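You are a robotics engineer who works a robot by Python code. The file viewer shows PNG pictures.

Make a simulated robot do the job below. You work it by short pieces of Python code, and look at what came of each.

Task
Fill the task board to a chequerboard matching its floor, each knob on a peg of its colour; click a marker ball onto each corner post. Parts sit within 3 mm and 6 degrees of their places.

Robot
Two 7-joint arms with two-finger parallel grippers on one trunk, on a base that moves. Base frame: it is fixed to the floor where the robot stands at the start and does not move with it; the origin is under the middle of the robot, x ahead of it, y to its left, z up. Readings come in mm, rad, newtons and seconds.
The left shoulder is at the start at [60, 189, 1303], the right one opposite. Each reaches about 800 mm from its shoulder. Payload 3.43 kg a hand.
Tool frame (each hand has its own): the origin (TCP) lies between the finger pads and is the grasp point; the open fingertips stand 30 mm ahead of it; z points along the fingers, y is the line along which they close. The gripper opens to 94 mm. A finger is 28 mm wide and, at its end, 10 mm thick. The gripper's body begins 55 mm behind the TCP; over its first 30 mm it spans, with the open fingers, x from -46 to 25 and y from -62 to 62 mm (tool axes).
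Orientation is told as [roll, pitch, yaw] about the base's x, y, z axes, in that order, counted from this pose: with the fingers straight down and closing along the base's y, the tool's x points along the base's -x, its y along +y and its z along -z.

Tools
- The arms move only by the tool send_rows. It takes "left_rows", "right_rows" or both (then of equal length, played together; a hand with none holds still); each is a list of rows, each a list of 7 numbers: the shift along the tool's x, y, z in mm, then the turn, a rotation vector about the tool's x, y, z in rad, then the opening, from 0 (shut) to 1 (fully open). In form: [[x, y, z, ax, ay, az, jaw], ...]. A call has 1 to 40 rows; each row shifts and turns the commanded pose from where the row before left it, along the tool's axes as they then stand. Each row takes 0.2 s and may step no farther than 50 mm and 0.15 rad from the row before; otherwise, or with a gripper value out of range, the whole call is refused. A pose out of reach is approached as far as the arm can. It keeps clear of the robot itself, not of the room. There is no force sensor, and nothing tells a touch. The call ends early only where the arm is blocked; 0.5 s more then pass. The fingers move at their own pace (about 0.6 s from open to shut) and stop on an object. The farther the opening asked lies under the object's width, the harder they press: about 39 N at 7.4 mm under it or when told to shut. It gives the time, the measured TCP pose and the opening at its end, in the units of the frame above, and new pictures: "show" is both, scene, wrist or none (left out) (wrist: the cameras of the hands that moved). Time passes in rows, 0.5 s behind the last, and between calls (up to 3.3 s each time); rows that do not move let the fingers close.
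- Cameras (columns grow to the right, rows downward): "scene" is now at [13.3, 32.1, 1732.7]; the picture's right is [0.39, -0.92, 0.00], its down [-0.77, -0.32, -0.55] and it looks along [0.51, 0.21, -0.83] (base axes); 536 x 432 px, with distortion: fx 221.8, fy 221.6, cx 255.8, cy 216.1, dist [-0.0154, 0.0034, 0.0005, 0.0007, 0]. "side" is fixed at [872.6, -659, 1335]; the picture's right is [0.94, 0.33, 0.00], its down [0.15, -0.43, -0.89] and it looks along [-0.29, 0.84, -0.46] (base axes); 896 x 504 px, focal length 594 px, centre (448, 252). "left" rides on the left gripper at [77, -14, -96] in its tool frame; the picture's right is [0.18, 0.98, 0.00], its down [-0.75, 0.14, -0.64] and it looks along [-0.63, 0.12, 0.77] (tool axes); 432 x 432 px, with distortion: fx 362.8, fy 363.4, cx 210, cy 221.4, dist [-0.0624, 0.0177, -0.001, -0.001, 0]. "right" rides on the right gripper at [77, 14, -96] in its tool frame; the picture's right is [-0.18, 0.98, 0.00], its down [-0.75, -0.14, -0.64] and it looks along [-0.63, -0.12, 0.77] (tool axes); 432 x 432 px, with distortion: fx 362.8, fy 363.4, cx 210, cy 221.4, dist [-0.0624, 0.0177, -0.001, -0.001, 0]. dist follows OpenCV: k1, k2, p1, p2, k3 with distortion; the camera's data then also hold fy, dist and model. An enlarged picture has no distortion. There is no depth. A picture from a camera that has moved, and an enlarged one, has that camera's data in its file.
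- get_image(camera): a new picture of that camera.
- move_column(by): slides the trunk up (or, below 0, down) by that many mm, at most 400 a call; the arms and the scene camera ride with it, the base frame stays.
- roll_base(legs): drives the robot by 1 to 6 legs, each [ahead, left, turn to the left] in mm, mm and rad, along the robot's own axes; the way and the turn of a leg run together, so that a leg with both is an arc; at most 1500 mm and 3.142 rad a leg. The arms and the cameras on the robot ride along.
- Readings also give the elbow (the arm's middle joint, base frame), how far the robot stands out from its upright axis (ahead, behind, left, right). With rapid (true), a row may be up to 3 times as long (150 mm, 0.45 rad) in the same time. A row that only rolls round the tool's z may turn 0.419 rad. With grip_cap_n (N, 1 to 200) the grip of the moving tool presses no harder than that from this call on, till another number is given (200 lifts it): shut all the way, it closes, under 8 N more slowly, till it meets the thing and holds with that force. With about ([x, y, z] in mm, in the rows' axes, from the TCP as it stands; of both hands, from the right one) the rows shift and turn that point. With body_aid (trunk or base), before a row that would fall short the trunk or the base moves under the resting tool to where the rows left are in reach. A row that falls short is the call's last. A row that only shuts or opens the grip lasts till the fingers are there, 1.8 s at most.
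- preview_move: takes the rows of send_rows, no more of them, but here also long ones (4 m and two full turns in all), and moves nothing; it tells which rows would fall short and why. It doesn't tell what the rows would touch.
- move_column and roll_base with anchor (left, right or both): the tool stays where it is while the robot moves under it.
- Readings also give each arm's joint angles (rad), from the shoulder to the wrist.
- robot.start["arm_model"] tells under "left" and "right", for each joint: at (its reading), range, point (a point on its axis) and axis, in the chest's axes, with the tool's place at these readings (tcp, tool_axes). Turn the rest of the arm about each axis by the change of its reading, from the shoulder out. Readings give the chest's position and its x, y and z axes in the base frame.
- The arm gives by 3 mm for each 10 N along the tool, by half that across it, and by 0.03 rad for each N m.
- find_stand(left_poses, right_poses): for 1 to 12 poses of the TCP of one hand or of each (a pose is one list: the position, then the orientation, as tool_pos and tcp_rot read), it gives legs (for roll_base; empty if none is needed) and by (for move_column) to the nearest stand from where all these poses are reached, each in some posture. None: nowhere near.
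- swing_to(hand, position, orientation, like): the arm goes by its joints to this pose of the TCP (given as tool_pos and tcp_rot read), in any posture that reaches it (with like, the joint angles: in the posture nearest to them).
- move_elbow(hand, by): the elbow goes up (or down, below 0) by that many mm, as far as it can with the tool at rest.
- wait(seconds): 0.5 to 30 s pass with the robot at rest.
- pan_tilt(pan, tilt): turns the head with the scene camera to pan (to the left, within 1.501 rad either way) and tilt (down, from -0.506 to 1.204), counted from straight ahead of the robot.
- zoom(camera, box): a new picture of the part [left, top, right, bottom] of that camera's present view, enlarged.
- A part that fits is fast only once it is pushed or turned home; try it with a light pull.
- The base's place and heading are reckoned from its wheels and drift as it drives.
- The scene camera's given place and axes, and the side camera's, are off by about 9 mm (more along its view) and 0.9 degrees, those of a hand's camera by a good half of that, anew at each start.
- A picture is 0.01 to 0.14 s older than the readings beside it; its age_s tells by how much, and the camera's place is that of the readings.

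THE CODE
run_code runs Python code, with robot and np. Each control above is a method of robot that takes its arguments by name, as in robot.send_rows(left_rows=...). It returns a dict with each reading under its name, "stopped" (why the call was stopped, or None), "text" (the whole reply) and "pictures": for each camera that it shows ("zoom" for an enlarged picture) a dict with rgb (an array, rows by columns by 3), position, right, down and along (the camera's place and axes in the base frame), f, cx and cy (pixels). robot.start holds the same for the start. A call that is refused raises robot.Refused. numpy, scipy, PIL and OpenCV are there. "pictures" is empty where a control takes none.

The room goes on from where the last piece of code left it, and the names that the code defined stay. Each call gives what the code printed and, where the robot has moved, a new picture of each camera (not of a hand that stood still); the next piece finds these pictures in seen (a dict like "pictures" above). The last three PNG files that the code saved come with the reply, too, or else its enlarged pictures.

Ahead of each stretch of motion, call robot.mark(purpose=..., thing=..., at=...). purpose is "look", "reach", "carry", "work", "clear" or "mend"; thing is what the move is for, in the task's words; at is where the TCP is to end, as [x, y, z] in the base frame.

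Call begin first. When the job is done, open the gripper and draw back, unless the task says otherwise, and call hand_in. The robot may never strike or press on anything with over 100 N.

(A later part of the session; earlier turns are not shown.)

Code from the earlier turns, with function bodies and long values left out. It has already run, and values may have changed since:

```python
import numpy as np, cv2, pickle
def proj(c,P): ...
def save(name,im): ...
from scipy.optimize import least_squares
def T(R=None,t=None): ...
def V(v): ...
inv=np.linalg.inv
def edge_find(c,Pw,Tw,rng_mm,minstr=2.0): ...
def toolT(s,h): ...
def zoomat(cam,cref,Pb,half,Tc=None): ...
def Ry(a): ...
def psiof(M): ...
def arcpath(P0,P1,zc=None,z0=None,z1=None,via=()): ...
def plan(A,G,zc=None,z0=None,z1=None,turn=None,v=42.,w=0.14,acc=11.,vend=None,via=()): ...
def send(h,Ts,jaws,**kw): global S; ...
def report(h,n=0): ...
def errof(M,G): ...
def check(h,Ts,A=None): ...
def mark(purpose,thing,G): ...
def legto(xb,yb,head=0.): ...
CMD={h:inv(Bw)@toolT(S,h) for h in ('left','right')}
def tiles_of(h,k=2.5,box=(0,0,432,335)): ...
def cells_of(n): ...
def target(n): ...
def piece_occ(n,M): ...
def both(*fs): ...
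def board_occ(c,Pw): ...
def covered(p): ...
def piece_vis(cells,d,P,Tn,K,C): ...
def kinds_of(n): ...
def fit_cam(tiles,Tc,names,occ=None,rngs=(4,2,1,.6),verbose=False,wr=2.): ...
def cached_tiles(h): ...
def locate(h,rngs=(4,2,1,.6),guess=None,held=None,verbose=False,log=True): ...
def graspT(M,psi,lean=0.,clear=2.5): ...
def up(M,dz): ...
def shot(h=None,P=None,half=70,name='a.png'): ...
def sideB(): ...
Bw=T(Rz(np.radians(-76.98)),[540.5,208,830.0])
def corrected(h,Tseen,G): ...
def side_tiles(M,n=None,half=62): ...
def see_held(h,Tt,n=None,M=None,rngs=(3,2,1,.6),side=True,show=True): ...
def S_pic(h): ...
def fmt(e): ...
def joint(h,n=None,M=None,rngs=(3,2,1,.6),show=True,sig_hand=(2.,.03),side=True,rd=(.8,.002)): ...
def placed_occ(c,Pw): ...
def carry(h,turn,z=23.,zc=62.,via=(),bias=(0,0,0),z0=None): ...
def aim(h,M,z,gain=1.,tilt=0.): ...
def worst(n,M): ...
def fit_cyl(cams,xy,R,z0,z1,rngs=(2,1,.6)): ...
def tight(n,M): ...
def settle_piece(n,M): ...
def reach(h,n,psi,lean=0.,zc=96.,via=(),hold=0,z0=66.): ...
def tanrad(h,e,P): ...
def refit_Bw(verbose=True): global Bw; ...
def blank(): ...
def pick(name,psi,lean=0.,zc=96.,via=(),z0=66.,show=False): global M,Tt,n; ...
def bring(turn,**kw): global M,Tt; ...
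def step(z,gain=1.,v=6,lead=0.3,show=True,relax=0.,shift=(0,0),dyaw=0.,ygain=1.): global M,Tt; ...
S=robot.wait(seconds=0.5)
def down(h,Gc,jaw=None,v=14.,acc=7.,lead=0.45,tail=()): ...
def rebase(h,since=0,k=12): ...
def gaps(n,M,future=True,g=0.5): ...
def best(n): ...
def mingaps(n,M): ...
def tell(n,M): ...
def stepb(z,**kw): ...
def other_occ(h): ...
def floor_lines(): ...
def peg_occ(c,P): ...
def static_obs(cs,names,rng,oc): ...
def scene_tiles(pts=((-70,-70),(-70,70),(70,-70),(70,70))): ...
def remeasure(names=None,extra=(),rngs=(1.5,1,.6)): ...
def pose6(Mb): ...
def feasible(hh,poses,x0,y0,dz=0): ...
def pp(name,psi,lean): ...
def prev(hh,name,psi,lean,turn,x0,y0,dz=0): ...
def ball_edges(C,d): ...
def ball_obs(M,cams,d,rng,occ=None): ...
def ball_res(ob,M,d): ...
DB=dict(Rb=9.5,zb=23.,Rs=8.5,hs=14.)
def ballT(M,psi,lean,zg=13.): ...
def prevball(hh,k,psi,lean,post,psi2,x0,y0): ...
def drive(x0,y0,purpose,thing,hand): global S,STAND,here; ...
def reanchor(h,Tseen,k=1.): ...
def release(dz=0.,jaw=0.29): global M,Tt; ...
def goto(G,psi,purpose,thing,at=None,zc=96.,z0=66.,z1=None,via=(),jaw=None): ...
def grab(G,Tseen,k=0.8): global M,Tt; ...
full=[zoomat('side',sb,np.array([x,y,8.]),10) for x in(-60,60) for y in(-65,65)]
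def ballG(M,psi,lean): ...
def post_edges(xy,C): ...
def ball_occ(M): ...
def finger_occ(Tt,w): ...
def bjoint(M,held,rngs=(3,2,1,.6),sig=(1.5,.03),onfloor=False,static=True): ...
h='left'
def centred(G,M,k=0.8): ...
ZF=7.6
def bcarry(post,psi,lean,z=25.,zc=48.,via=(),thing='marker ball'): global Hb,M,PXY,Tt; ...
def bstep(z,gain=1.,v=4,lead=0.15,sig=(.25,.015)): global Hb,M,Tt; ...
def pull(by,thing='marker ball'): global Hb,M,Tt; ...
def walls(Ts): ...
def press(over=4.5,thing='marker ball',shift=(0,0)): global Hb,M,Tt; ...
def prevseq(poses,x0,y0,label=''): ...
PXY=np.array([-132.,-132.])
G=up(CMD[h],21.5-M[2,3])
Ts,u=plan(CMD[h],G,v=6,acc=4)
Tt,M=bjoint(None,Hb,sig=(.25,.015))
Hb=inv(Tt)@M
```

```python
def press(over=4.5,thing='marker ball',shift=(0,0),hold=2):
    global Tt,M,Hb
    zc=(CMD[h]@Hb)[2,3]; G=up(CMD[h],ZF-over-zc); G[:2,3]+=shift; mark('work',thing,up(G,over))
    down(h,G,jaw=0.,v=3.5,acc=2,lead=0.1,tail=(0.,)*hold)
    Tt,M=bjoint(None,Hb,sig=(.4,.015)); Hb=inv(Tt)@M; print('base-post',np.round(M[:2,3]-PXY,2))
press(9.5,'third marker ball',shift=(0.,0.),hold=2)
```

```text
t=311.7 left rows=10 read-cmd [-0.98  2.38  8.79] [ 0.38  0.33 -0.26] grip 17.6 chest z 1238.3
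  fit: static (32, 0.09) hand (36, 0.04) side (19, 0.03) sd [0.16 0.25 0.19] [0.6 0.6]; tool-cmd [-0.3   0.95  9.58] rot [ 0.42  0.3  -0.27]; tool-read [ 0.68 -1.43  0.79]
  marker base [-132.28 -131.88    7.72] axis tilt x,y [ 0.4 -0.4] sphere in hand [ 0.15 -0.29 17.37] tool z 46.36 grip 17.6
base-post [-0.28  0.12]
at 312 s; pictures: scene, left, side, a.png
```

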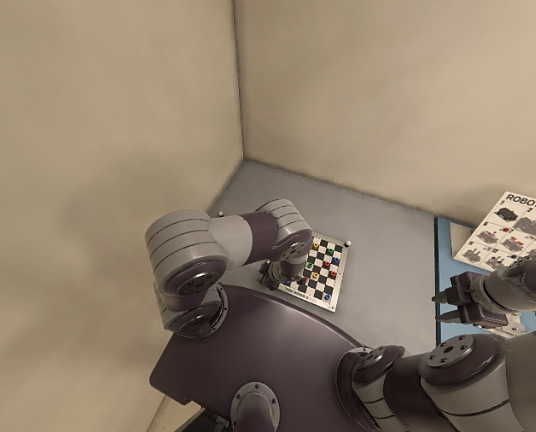

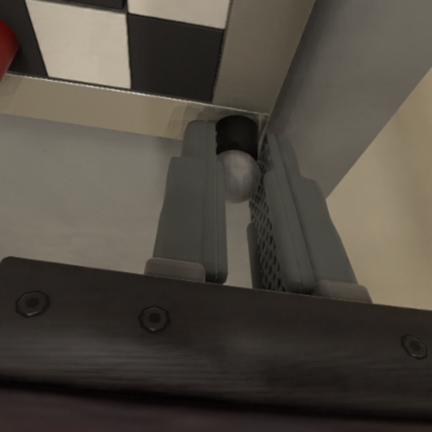

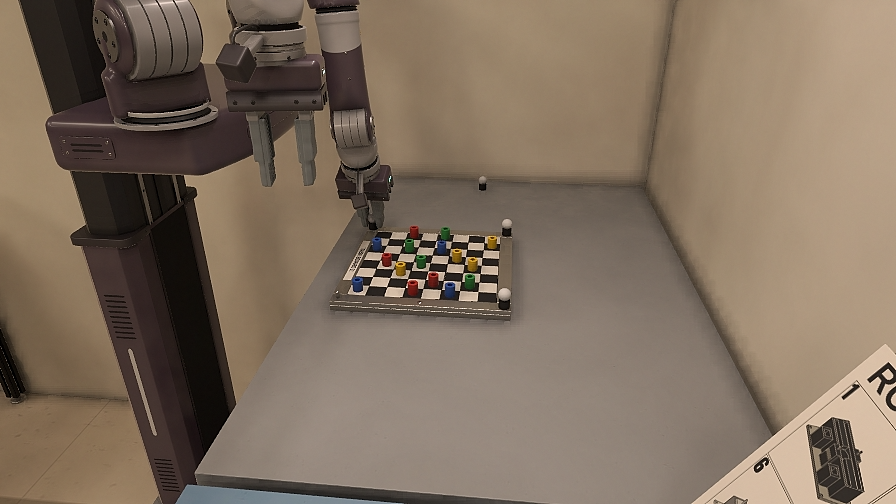

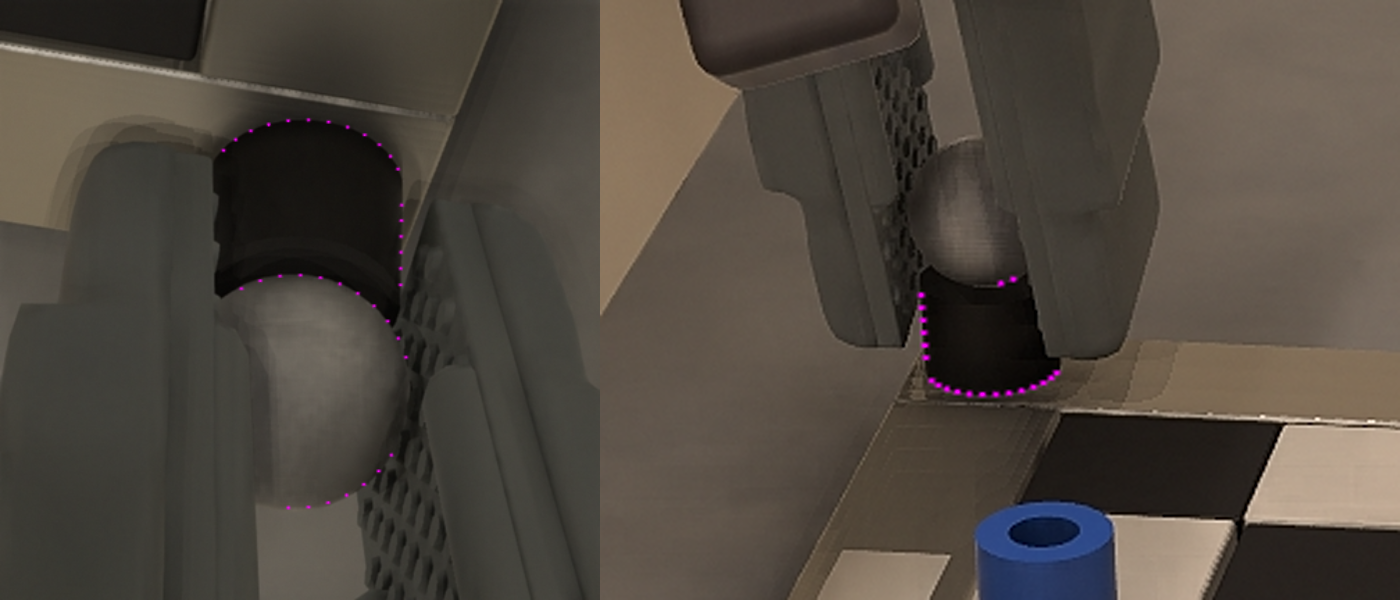

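```python
def pull(by,thing='marker ball',shift=(0,0)):
    global Tt,M,Hb
    A=CMD[h].copy(); G=up(A,by); G[:2,3]+=shift; mark('work',thing+' (light pull to check)',G)
    rest=[r for r in(8,5.5,3.5,2.2,1.3,0.7,0.3,0.) if r<by-0.2]
    Ts=[T(A[:3,:3],A[:3,3]+(G[:3,3]-A[:3,3])*(1-r/by)) for r in rest]; send(h,Ts,0.)
    Tt,M=bjoint(None,Hb,sig=(.4,.015)); Hb=inv(Tt)@M; print('base-post',np.round(M[:2,3]-PXY,2))
pull(9.58+0.25,'third marker ball',shift=(0.3,0))
```

```text
t=313.4 left rows=8 read-cmd [-0.7  -0.01  1.36] [ 0.1  -0.12 -0.21] grip 17.6 chest z 1238.5
  fit: static (32, 0.08) hand (36, 0.05) side (19, 0.04) sd [0.16 0.25 0.19] [0.6 0.6]; tool-cmd [-0.68  0.65  1.59] rot [ 0.15 -0.14 -0.23]; tool-read [0.02 0.66 0.23]
  marker base [-132.1  -132.38    9.44] axis tilt x,y [-0.1 -0.1] sphere in hand [ 0.11 -0.28 17.45] tool z 48.20 grip 17.6
base-post [-0.1  -0.38]
at 313 s; pictures: scene, side, a.png
```

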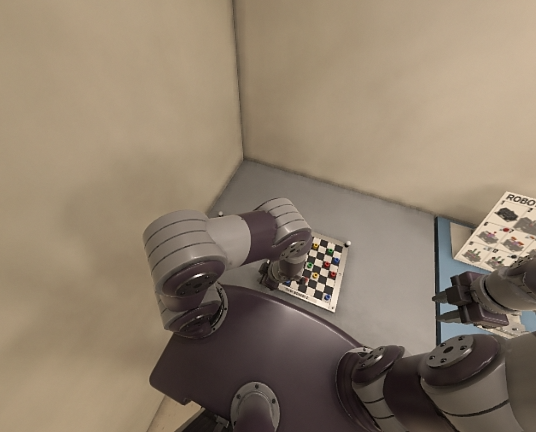

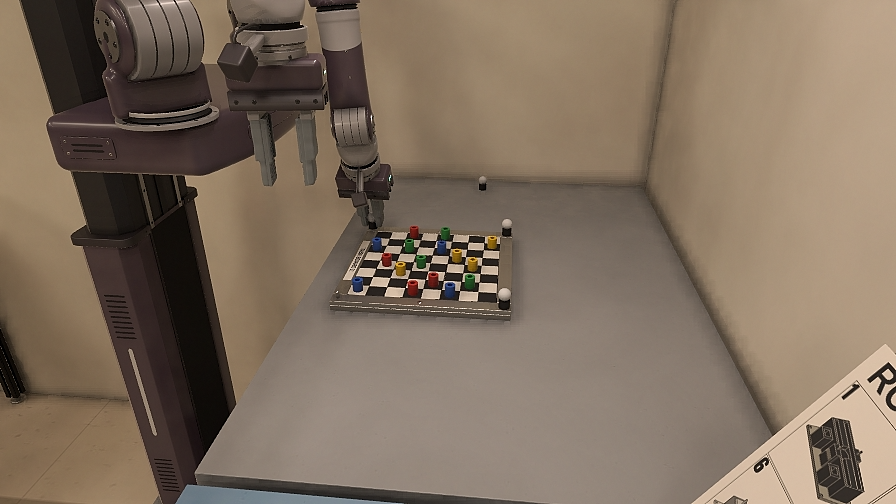

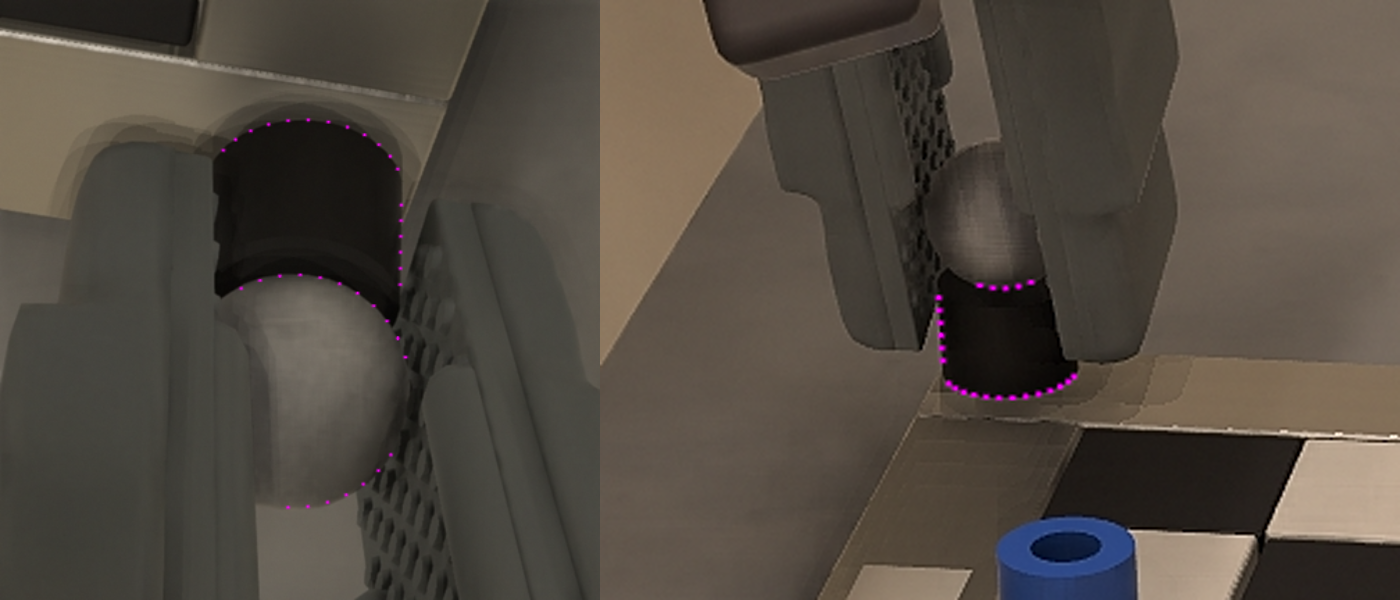

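```python
import os
print(os.getcwd(),sorted(os.listdir('.'))[:80])
print(type(DB),len(DB))
try:
    for d in (DB[:3] if isinstance(DB,list) else list(DB.items())[:3]): print(type(d), (d.keys() if isinstance(d,dict) else [type(x) for x in d]))
except Exception as e: print(e)
def haspic(v,depth=0):
    if isinstance(v,dict):
        if 'rgb' in v: return 1
        return sum(haspic(x,depth+1) for x in v.values()) if depth<3 else 0
    if isinstance(v,(list,tuple)): return sum(haspic(x,depth+1) for x in v[:200]) if depth<3 else 0
    return 0
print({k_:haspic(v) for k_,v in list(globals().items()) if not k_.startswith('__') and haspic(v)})
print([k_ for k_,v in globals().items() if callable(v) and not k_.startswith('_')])
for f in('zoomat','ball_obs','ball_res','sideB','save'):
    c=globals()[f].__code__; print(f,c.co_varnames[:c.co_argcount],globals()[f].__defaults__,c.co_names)
```

```text
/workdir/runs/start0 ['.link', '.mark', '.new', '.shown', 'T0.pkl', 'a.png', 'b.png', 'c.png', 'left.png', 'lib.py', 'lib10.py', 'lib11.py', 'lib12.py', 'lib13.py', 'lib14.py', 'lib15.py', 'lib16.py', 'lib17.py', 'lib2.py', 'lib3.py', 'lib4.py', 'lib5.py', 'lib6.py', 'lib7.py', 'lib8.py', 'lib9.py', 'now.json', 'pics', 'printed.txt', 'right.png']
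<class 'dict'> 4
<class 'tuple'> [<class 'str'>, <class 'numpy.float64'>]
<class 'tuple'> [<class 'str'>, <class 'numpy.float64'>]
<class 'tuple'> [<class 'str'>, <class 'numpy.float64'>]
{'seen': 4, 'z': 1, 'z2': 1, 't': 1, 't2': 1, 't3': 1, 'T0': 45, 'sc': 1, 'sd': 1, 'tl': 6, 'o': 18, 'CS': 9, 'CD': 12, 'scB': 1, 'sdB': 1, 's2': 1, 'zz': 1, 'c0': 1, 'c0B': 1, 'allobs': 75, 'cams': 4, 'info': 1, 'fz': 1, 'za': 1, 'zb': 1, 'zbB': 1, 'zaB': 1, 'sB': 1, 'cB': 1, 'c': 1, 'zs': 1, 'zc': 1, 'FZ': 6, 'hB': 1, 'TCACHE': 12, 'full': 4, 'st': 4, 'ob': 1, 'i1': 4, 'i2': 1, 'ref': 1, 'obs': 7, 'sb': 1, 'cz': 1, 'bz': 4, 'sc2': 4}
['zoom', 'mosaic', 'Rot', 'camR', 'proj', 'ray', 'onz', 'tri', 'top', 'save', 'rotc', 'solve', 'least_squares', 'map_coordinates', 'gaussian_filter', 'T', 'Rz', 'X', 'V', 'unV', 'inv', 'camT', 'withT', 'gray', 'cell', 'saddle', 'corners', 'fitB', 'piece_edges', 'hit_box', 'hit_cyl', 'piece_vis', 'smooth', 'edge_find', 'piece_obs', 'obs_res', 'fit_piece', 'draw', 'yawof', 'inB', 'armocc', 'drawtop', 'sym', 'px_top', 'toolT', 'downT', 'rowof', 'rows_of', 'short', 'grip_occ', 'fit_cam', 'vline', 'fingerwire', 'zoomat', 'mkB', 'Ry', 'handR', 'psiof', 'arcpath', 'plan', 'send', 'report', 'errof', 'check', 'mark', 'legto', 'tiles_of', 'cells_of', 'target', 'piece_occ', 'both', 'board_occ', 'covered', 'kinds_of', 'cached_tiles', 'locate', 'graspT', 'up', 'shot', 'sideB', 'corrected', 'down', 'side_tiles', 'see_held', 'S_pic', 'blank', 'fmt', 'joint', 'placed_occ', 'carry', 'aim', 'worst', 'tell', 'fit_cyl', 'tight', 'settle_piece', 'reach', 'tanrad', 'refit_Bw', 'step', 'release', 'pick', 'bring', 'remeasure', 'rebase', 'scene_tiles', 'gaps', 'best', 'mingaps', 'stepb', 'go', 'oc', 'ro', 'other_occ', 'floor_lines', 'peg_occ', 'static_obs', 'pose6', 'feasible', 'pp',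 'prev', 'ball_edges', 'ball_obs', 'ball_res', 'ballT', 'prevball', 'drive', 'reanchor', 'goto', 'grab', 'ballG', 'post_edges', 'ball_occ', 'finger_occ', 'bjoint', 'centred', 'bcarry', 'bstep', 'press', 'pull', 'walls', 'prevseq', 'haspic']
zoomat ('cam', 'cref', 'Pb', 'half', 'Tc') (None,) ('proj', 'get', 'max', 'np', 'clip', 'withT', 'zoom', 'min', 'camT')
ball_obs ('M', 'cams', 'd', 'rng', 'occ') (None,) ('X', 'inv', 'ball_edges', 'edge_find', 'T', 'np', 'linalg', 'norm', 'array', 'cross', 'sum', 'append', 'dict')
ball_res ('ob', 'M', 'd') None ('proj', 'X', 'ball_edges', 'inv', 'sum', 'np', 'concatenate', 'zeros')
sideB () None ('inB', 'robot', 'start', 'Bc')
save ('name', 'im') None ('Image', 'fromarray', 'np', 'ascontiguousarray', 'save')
at 313 s; pictures: none, as the robot has not moved
```

```python
import re
def fitpost(cs,xy):
    v=np.array([0.,7.6,3.])  # dy, foot z, radius
    C=cs[0]['position']; a0=np.arctan2(C[1]-xy[1],C[0]-xy[0])
    def pts(v):
        a=a0+np.radians(np.linspace(-50,50,9)); P=[np.c_[xy[0]+v[2]*np.cos(a),xy[1]+v[0]+v[2]*np.sin(a),np.full(9,v[1])]]; Tn=[np.c_[-np.sin(a),np.cos(a),0*a]]
        for s in(-1,1):
            b=a0+s*np.pi/2; zz_=np.linspace(9,15,7); P.append(np.c_[np.full(7,xy[0]+v[2]*np.cos(b)),np.full(7,xy[1]+v[0]+v[2]*np.sin(b)),zz_]); Tn.append(np.tile([0,0,1.],(7,1)))
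        return np.vstack(P),np.vstack(Tn)
    out=[]
    for c in cs:
        u=proj(c,np.array([[*xy,10.]]))[0]
        if not(40<u[0]<856 and 40<u[1]<464): continue
        w=v.copy()
        for rng in(1.2,.7):
            P,Tn=pts(w); uv,nn,sc_,ok=edge_find(c,P,Tn,rng,minstr=1.5)
            r=least_squares(lambda x:(((proj(c,pts(x)[0])-uv)*nn).sum(1)/sc_)[ok],w,loss='cauchy',f_scale=.1); w=r.x
        out.append((np.round(w,2),ok.sum(),round(float(np.median(np.abs(r.fun))),2)))
    return out
for xy in((132,132),(-132,132),(-132,-132),(132,-132)): print(xy,fitpost(full,np.array(xy,float)))
def fitball(xy,z=7.7,show=None):
    M=T(None,[*xy,z]); c=zoomat('side',sideB(),np.array([*xy,15.]),10)
    oc=both(other_occ(h),board_occ,finger_occ(inv(Bw)@toolT(S,h),S[h+'_grip_width']))
    v=np.zeros(3)
    mk=lambda v:M@V(np.r_[0,v[0],v[1],v[2],0,0])
    for rng in(2,1,.6):
        ob=ball_obs(mk(v),[c],DB,rng,oc); r=least_squares(lambda x:ball_res(ob,mk(x),DB),v,loss='cauchy',f_scale=.15,x_scale=[1,1,.02]); v=r.x
    print(xy,'dy %.2f z %.2f tilt %.1f n %d res %.2f'%(v[0],z+v[1],np.degrees(v[2]),len(r.fun),np.median(np.abs(r.fun)))); return c
cs_=[fitball((132,132)),fitball((-132,132))]
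print(fitpost([zoomat('side',sideB(),np.array([132,-132,10.]),10)],np.array([132.,-132])))
save('a.png',np.hstack([cv2.resize(c['rgb'][152:352,348:548],(700,700),interpolation=cv2.INTER_CUBIC) for c in cs_]))
```

```text
(132, 132) [(array([0.13, 7.8 , 3.  ]), np.int64(23), 0.01)]
(-132, 132) [(array([0.13, 7.78, 2.99]), np.int64(23), 0.04)]
(-132, -132) [(array([0.67, 7.9 , 3.31]), np.int64(15), 0.6)]
(132, -132) [(array([0.11, 7.83, 3.02]), np.int64(23), 0.04)]
(132, 132) dy 0.10 z 7.78 tilt 0.1 n 58 res 0.11
(-132, 132) dy -0.14 z 7.88 tilt 0.1 n 43 res 0.08
[(array([0.19, 7.76, 2.94]), np.int64(23), 0.03)]
at 313 s; pictures: a.png
```

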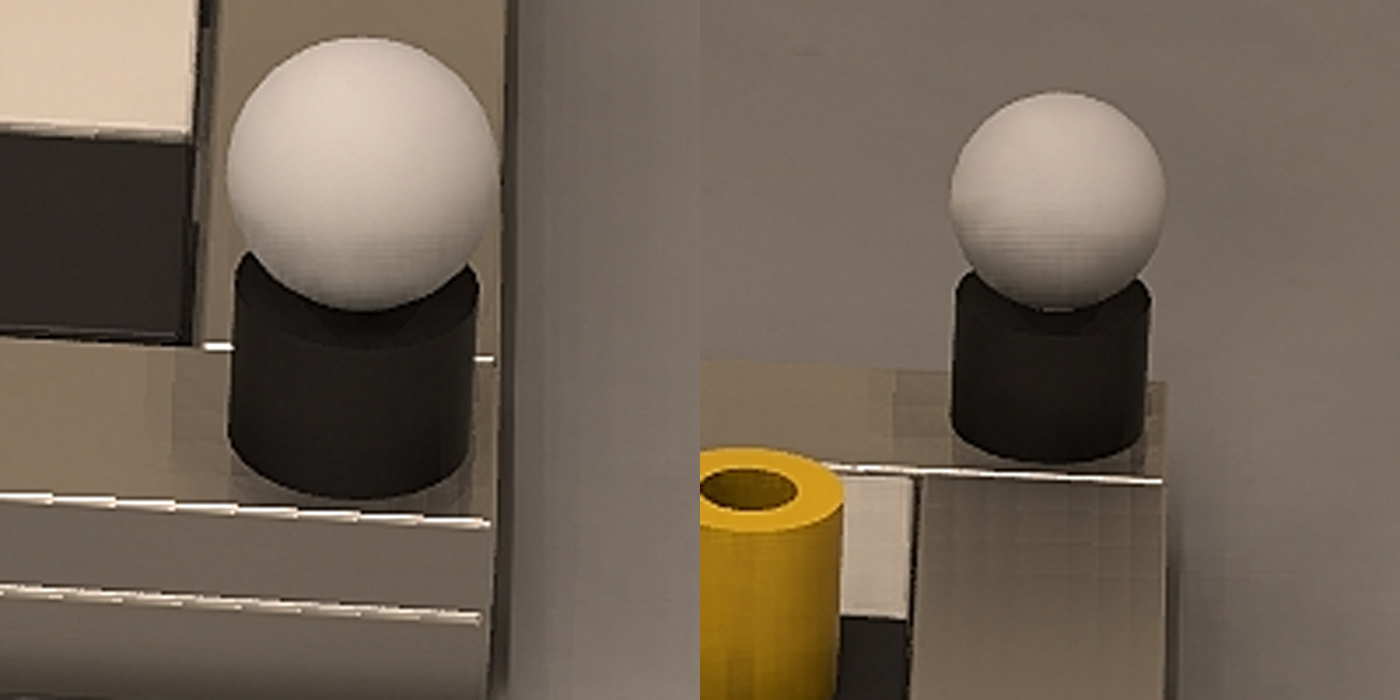

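```python
G=up(CMD[h],22.5-M[2,3]); mark('work','third marker ball (lift clear to press again)',G)
print(S['chest position'],S['chest axes'][2])
Ts,u=plan(CMD[h],G,v=6,acc=4); send(h,Ts,0.)
Tt,M=bjoint(None,Hb,sig=(.25,.015)); Hb=inv(Tt)@M; print('base-post',np.round(M[:2,3]-PXY,2))
print(S['chest position'],S['chest axes'][2])
print(fitpost([zoomat('side',sideB(),np.array([-132,-132,10.]),10)],np.array([-132.,-132])))
```

```text
[153.7, 145.1, 1238.5] [0.0009, -0.0006, 1.0]
t=314.6 left rows=4 read-cmd [-1.43  3.03  1.2 ] [ 0.05 -0.11 -0.19] grip 17.6 chest z 1238.4
  fit: static (28, 0.09) hand (36, 0.06) side (21, 0.04) sd [0.14 0.26 0.17] [0.5 0.5]; tool-cmd [-0.66  0.97  0.94] rot [ 0.09 -0.14 -0.17]; tool-read [ 0.77 -2.06 -0.27]
  marker base [-132.11 -132.11   21.87] axis tilt x,y [-0.  -0.1] sphere in hand [ 0.09 -0.26 17.44] tool z 60.60 grip 17.6
base-post [-0.11 -0.11]
[153.6, 145.1, 1238.4] [0.0009, -0.0007, 1.0]
[(array([0.15, 7.77, 2.96]), np.int64(23), 0.02)]
at 315 s; pictures: scene, left, side, a.png
```

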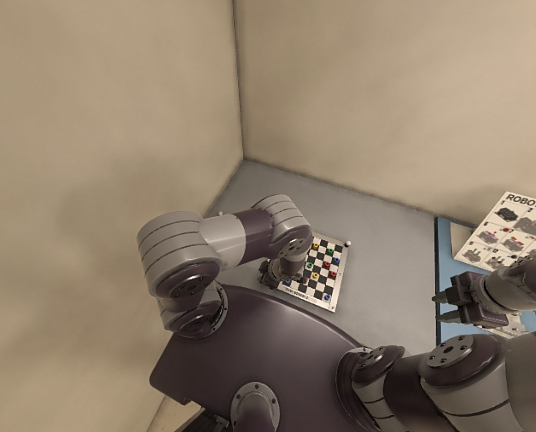

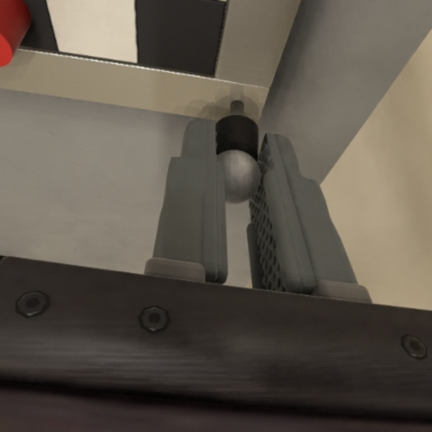

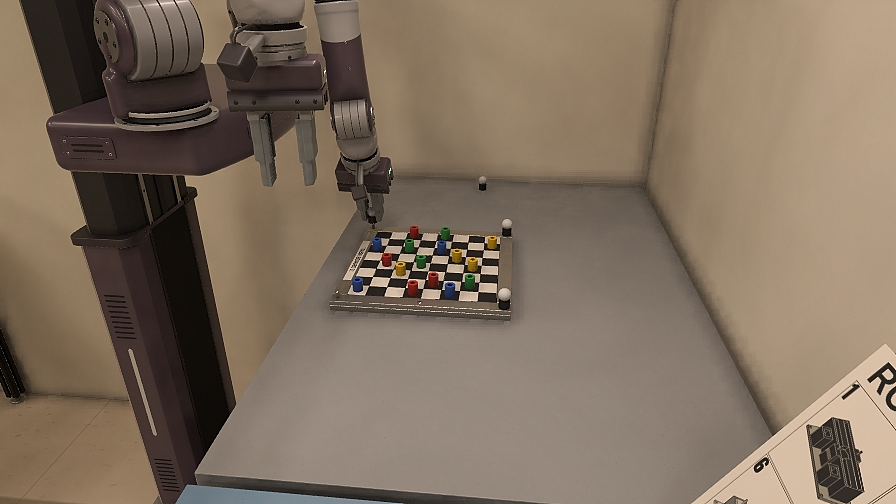

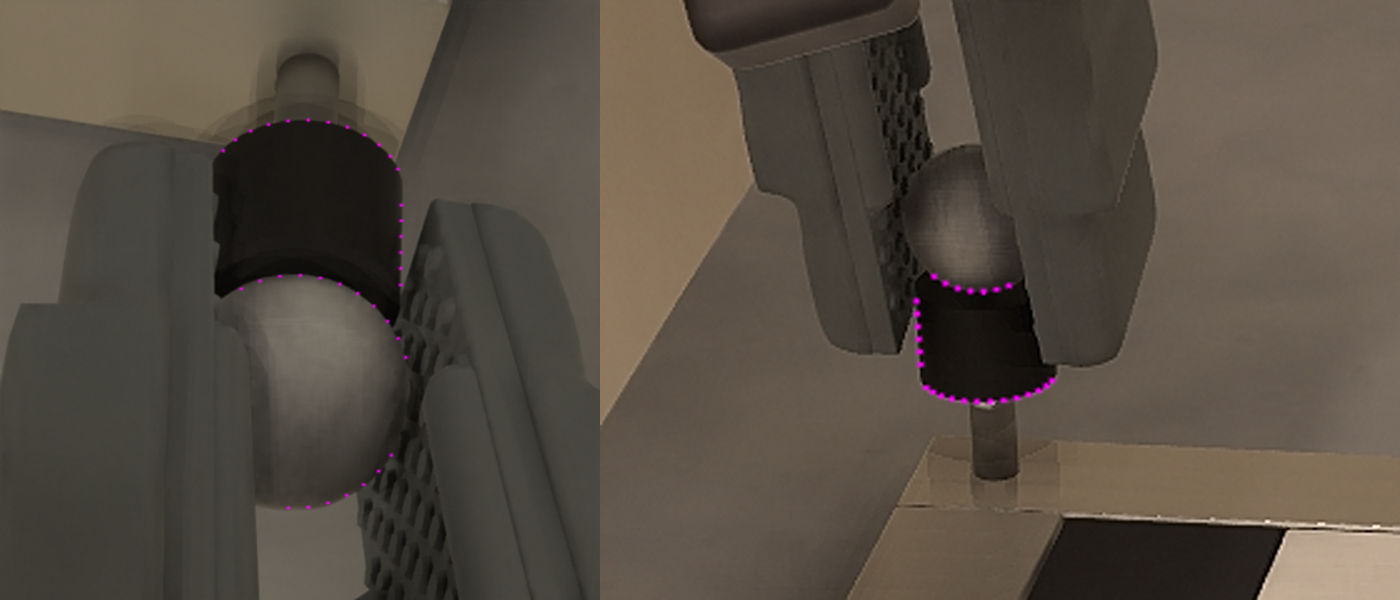

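```python
AIM0=CMD[h][:2,3].copy()
def press2(lag,thing,shift=(0,0),seat=7.78):
    """down the post, the sideways shift growing with the pressing force"""
    global Tt,M,Hb
    A=CMD[h].copy(); z0=(A@Hb)[2,3]; z1=seat-lag; zt=seat-1.2
    zs=[z for z in(z0-1.2,z0-4,z0-7.5,z0-10.5,z0-13,z0-16) if z>zt+1.5]+[zt,(zt+z1)/2,z1,z1]
    Ts=[T(A[:3,:3],A[:3,3]+np.r_[np.array(shift)*np.clip((zt-z)/(zt-z1),0,1),z-z0]) for z in zs]
    mark('work',thing,up(Ts[-1],lag)); send(h,Ts,0.)
    Tt,M=bjoint(None,Hb,sig=(.4,.015)); Hb=inv(Tt)@M; print('base-post',np.round(M[:2,3]-PXY,2)); print(S['chest position'],S['chest axes'][2])
press2(5.1,'third marker ball',shift=(-0.8,0.3))
```

```text
t=316.3 left rows=8 read-cmd [-0.36  2.15  4.57] [ 0.21 -0.01 -0.08] grip 17.6 chest z 1238.0
  fit: static (32, 0.06) hand (36, 0.05) side (19, 0.04) sd [0.16 0.25 0.19] [0.6 0.6]; tool-cmd [0.16 0.78 5.05] rot [ 0.22 -0.03 -0.12]; tool-read [ 0.52 -1.37  0.48]
  marker base [-132.17 -131.92    7.73] axis tilt x,y [ 0.1 -0.2] sphere in hand [ 0.09 -0.26 17.44] tool z 46.45 grip 17.6
base-post [-0.17  0.08]
[153.2, 144.0, 1238.0] [0.0004, -0.0012, 1.0]
at 316 s; pictures: scene, left, side, a.png
```

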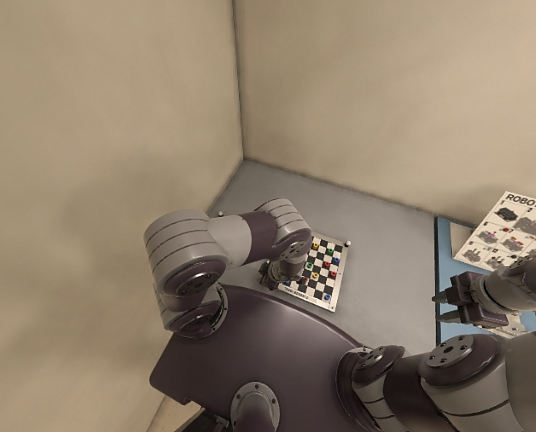

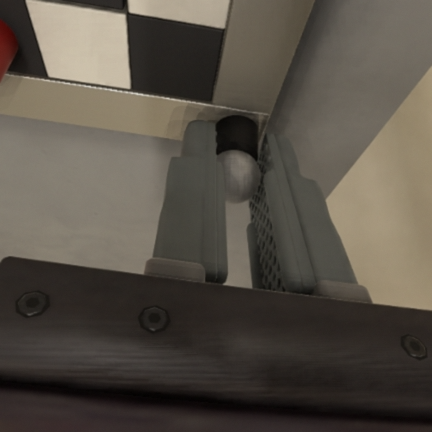

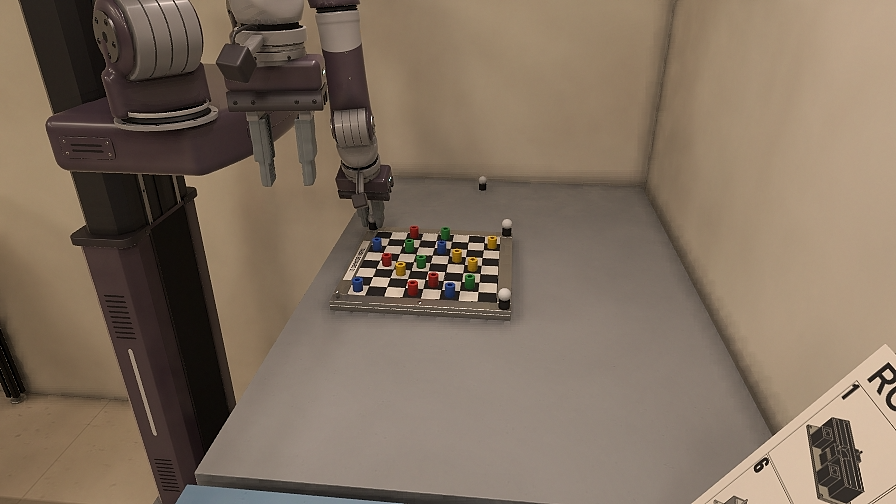

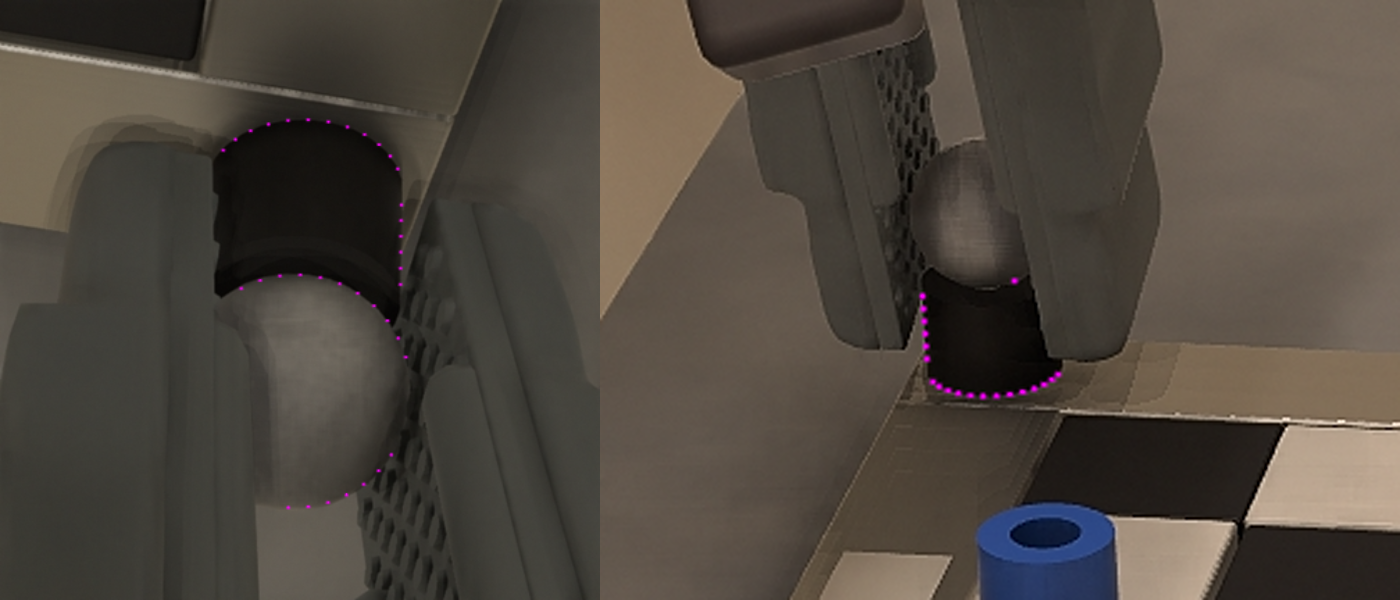

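```python
pull(5.05-0.25,'third marker ball',shift=AIM0+[0.15,0.15]-CMD[h][:2,3]); print(S['chest position'],S['chest axes'][2])
```

```text
t=317.8 left rows=6 read-cmd [0.05 1.07 2.37] [ 0.05 -0.06 -0.19] grip 17.6 chest z 1238.1
  fit: static (32, 0.1) hand (36, 0.07) side (19, 0.1) sd [0.17 0.26 0.2 ] [0.6 0.6]; tool-cmd [-1.    0.62  2.03] rot [ 0.13 -0.1  -0.17]; tool-read [-1.05 -0.45 -0.34]
  marker base [-132.5  -132.36    9.28] axis tilt x,y [-0.1 -0.1] sphere in hand [-0.03 -0.2  17.72] tool z 48.22 grip 17.6
base-post [-0.5  -0.36]
[153.9, 144.3, 1238.1] [0.0008, -0.0007, 1.0]
at 318 s; pictures: scene, side, a.png
```

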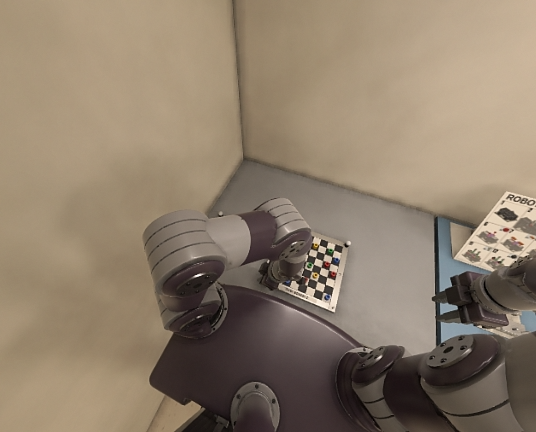

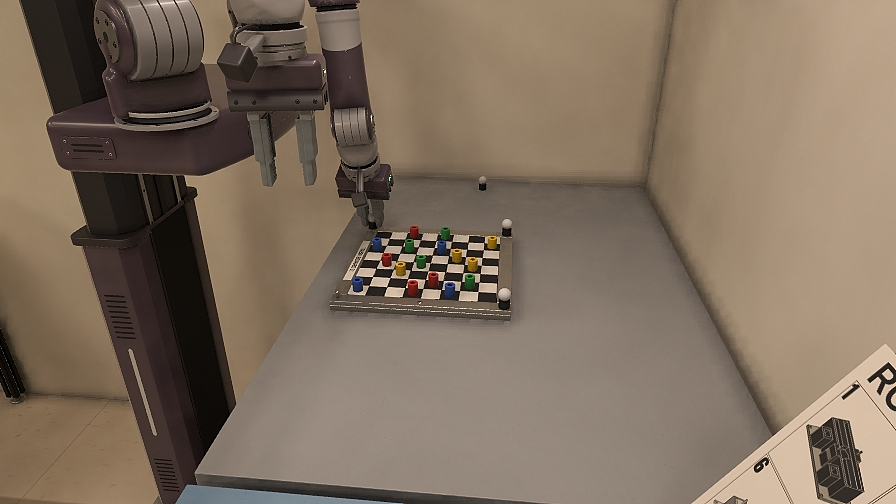

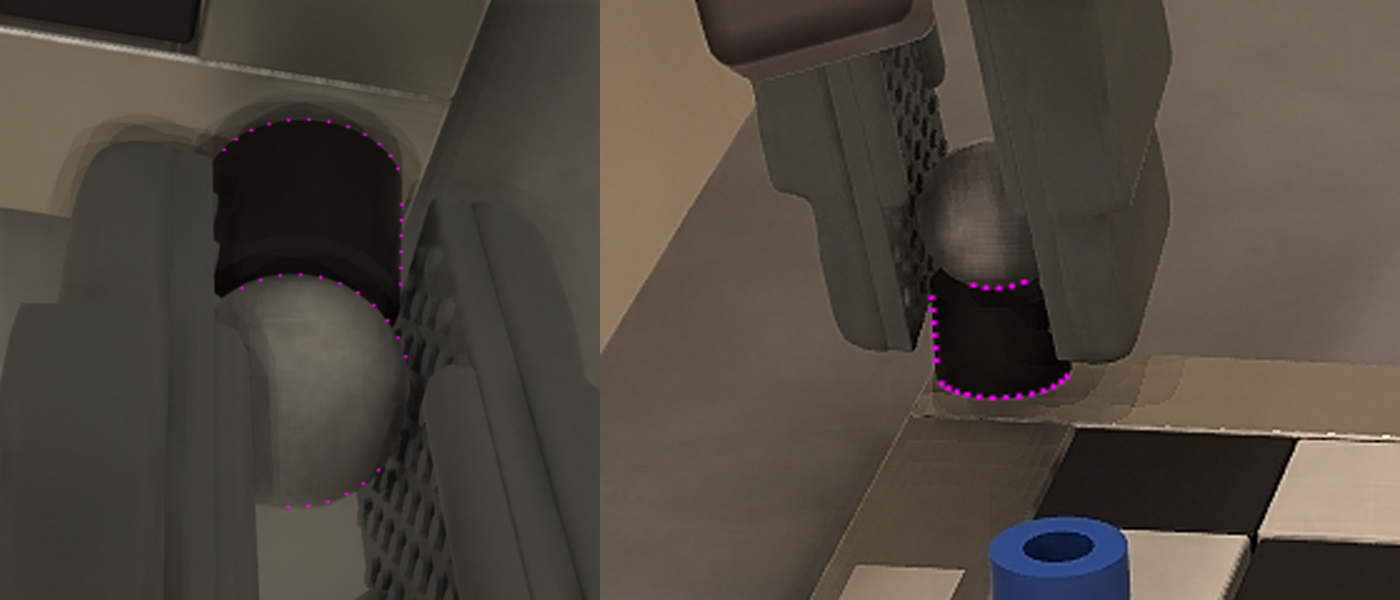

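```python
A=CMD[h].copy(); G=up(A,40-M[2,3]); G[:2,3]+=[0,1.5]; G2=up(A,22.3-M[2,3]); G2[:2,3]+=[-0.1,0.2]
mark('work','third marker ball (lift clear to press again)',G2)
Ts,u=plan(A,G,v=9,acc=4); Ts=[T(T_[:3,:3],np.r_[A[:2,3]+(G[:2,3]-A[:2,3])*np.clip((a-.5)*2,0,1),T_[2,3]]) for T_,a in zip(Ts,u)]
T2,u=plan(G,G2,v=7,acc=4); Ts=Ts+[Ts[-1]]+T2
if check(h,Ts):
    send(h,Ts,0.)
    Tt,M=bjoint(None,Hb,sig=(.25,.015)); Hb=inv(Tt)@M; print('base-post',np.round(M[:2,3]-PXY,2))
```

```text
t=320.6 left rows=12 read-cmd [-1.29  1.3   0.15] [ 0.05 -0.06 -0.19] grip 17.6 chest z 1238.0
  fit: static (28, 0.08) hand (36, 0.05) side (21, 0.04) sd [0.14 0.25 0.17] [0.6 0.5]; tool-cmd [-0.89  0.92  1.41] rot [ 0.05 -0.07 -0.24]; tool-read [ 0.4  -0.38  1.26]
  marker base [-132.51 -131.83   21.79] axis tilt x,y [ 0. -0.] sphere in hand [-0.03 -0.25 17.61] tool z 60.63 grip 17.6
base-post [-0.51  0.17]
at 321 s; pictures: scene, left, side, a.png
```

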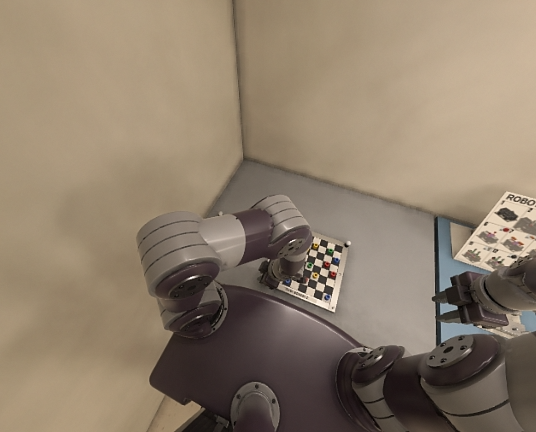

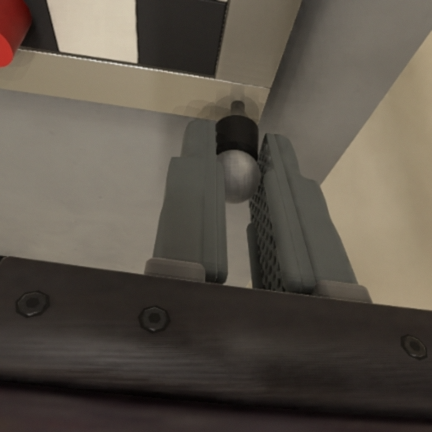

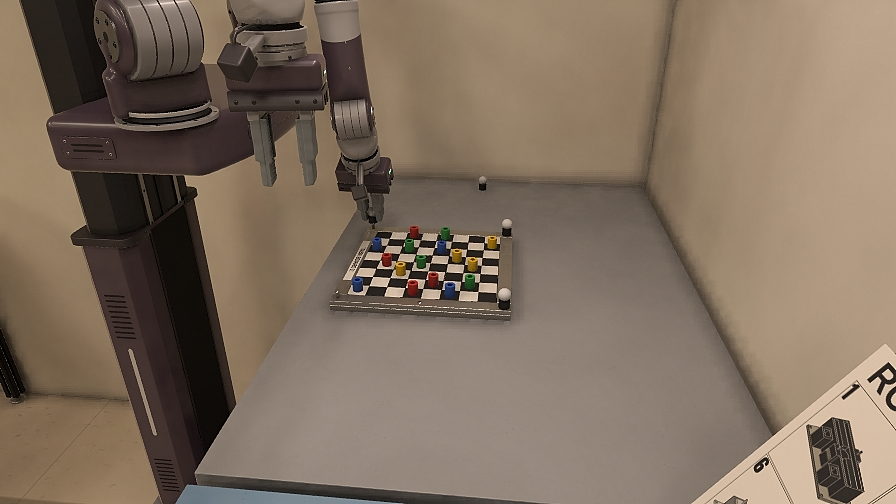

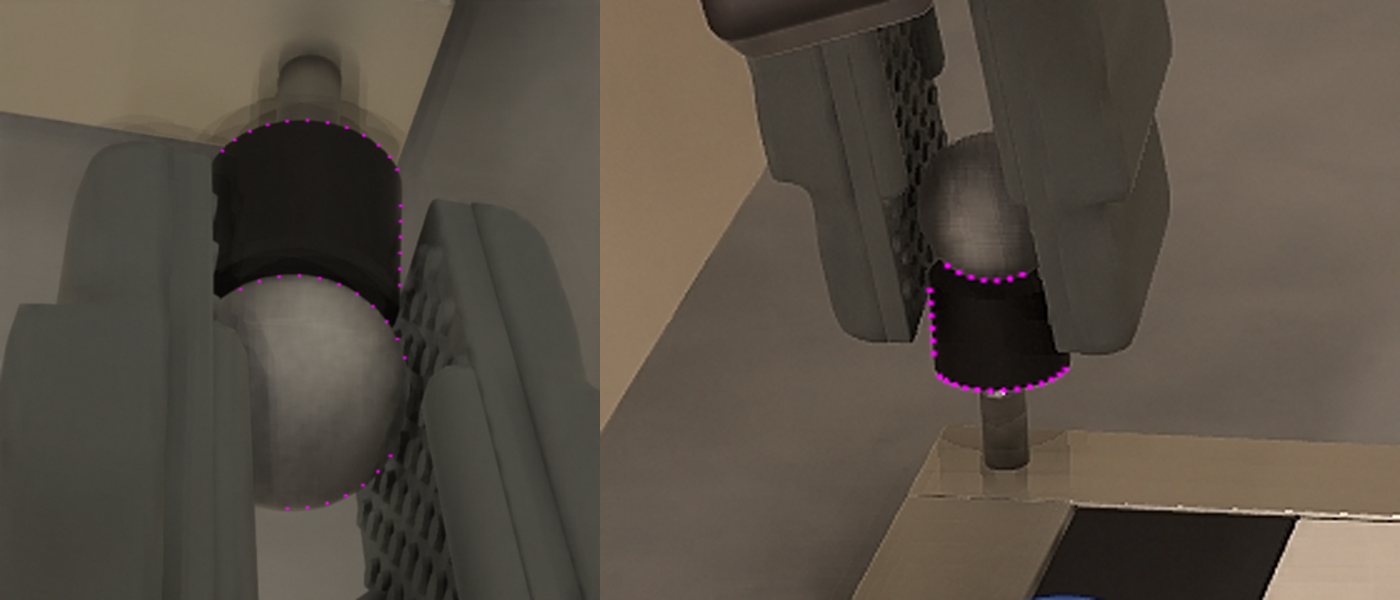

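```python
def press2(lag,thing,shift=(0,0),pre=(0,0),seat=7.78):
    """down the post, the sideways shift growing with the pressing force"""
    global Tt,M,Hb,AIM0
    A=CMD[h].copy(); A[:2,3]+=pre; AIM0=A[:2,3].copy(); z0=(A@Hb)[2,3]; z1=seat-lag; zt=seat-1.2
    zs=[z for z in(z0-1.2,z0-4,z0-7.5,z0-10.5,z0-13,z0-16) if z>zt+1.5]+list(np.linspace(zt,z1,2+int((zt-z1)/2.6)))+[z1]
    Ts=[T(A[:3,:3],A[:3,3]+np.r_[np.array(shift)*np.clip((zt-z)/(zt-z1),0,1),z-z0]) for z in zs]
    mark('work',thing,up(Ts[-1],lag)); send(h,Ts,0.)
    Tt,M=bjoint(None,Hb,sig=(.4,.015)); Hb=inv(Tt)@M; print('base-post',np.round(M[:2,3]-PXY,2)); print(S['chest position'],S['chest axes'][2])
press2(11.3,'third marker ball',shift=(-1.0,0.9),pre=(0.3,-0.1))
```

```text
t=322.6 left rows=10 read-cmd [ 0.69  0.72 10.55] [ 0.23  0.39 -0.14] grip 17.6 chest z 1237.8
  fit: static (32, 0.05) hand (36, 0.04) side (19, 0.03) sd [0.16 0.25 0.19] [0.6 0.6]; tool-cmd [ 0.22 -0.09 11.17] rot [ 0.24  0.38 -0.17]; tool-read [-0.47 -0.81  0.62]
  marker base [-132.33 -131.95    7.69] axis tilt x,y [ 0.3 -0.2] sphere in hand [-0.01 -0.22 17.61] tool z 46.48 grip 17.6
base-post [-0.33  0.05]
[152.1, 141.9, 1237.8] [-0.0009, -0.0013, 1.0]
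at 323 s; pictures: scene, left, side, a.png
```

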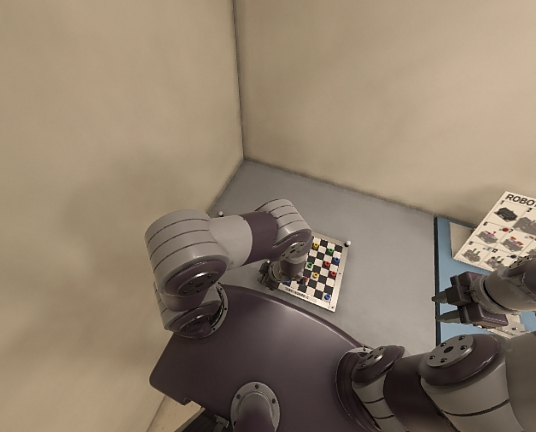

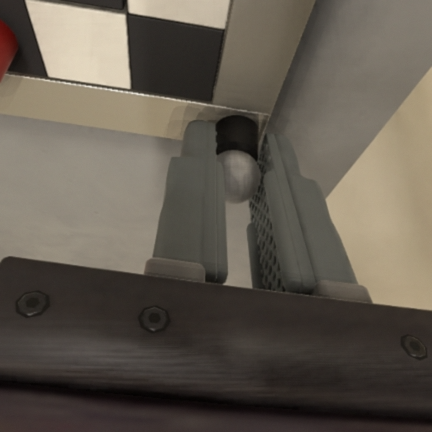

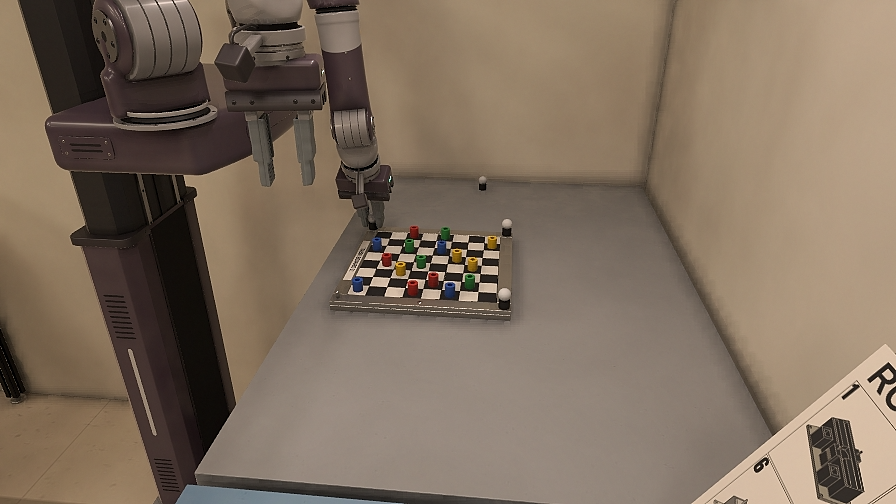

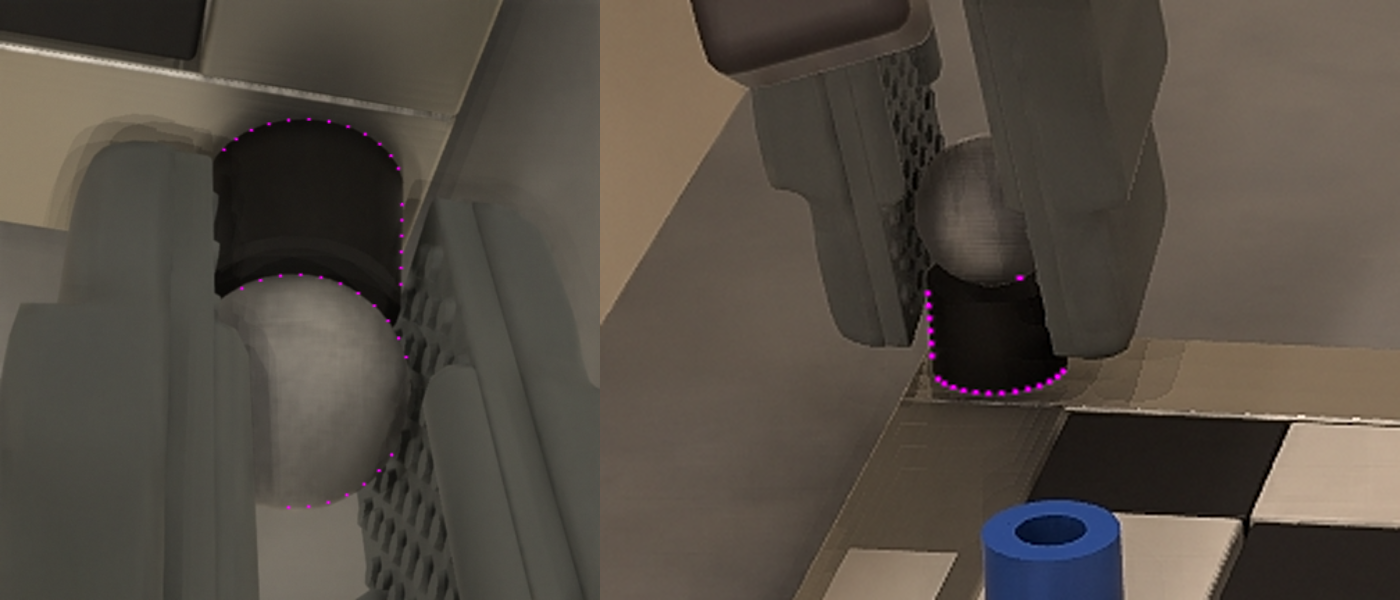

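```python
pull(11.17-2.2,'third marker ball',shift=AIM0+[0.1,0.1]-CMD[h][:2,3]); print(S['chest position'],S['chest axes'][2])
```

```text
t=324.3 left rows=8 read-cmd [-0.5   1.54  1.58] [ 0.17  0.28 -0.23] grip 17.6 chest z 1237.7
  fit: static (32, 0.07) hand (36, 0.04) side (19, 0.04) sd [0.16 0.25 0.19] [0.6 0.6]; tool-cmd [-0.95  0.73  2.23] rot [ 0.21  0.26 -0.25]; tool-read [-0.45 -0.81  0.65]
  marker base [-132.36 -131.95    7.67] axis tilt x,y [ 0.1 -0.2] sphere in hand [-0.05 -0.23 17.67] tool z 46.52 grip 17.6
base-post [-0.36  0.05]
[153.6, 144.8, 1237.7] [0.001, -0.0003, 1.0]
at 324 s; pictures: scene, side, a.png
```

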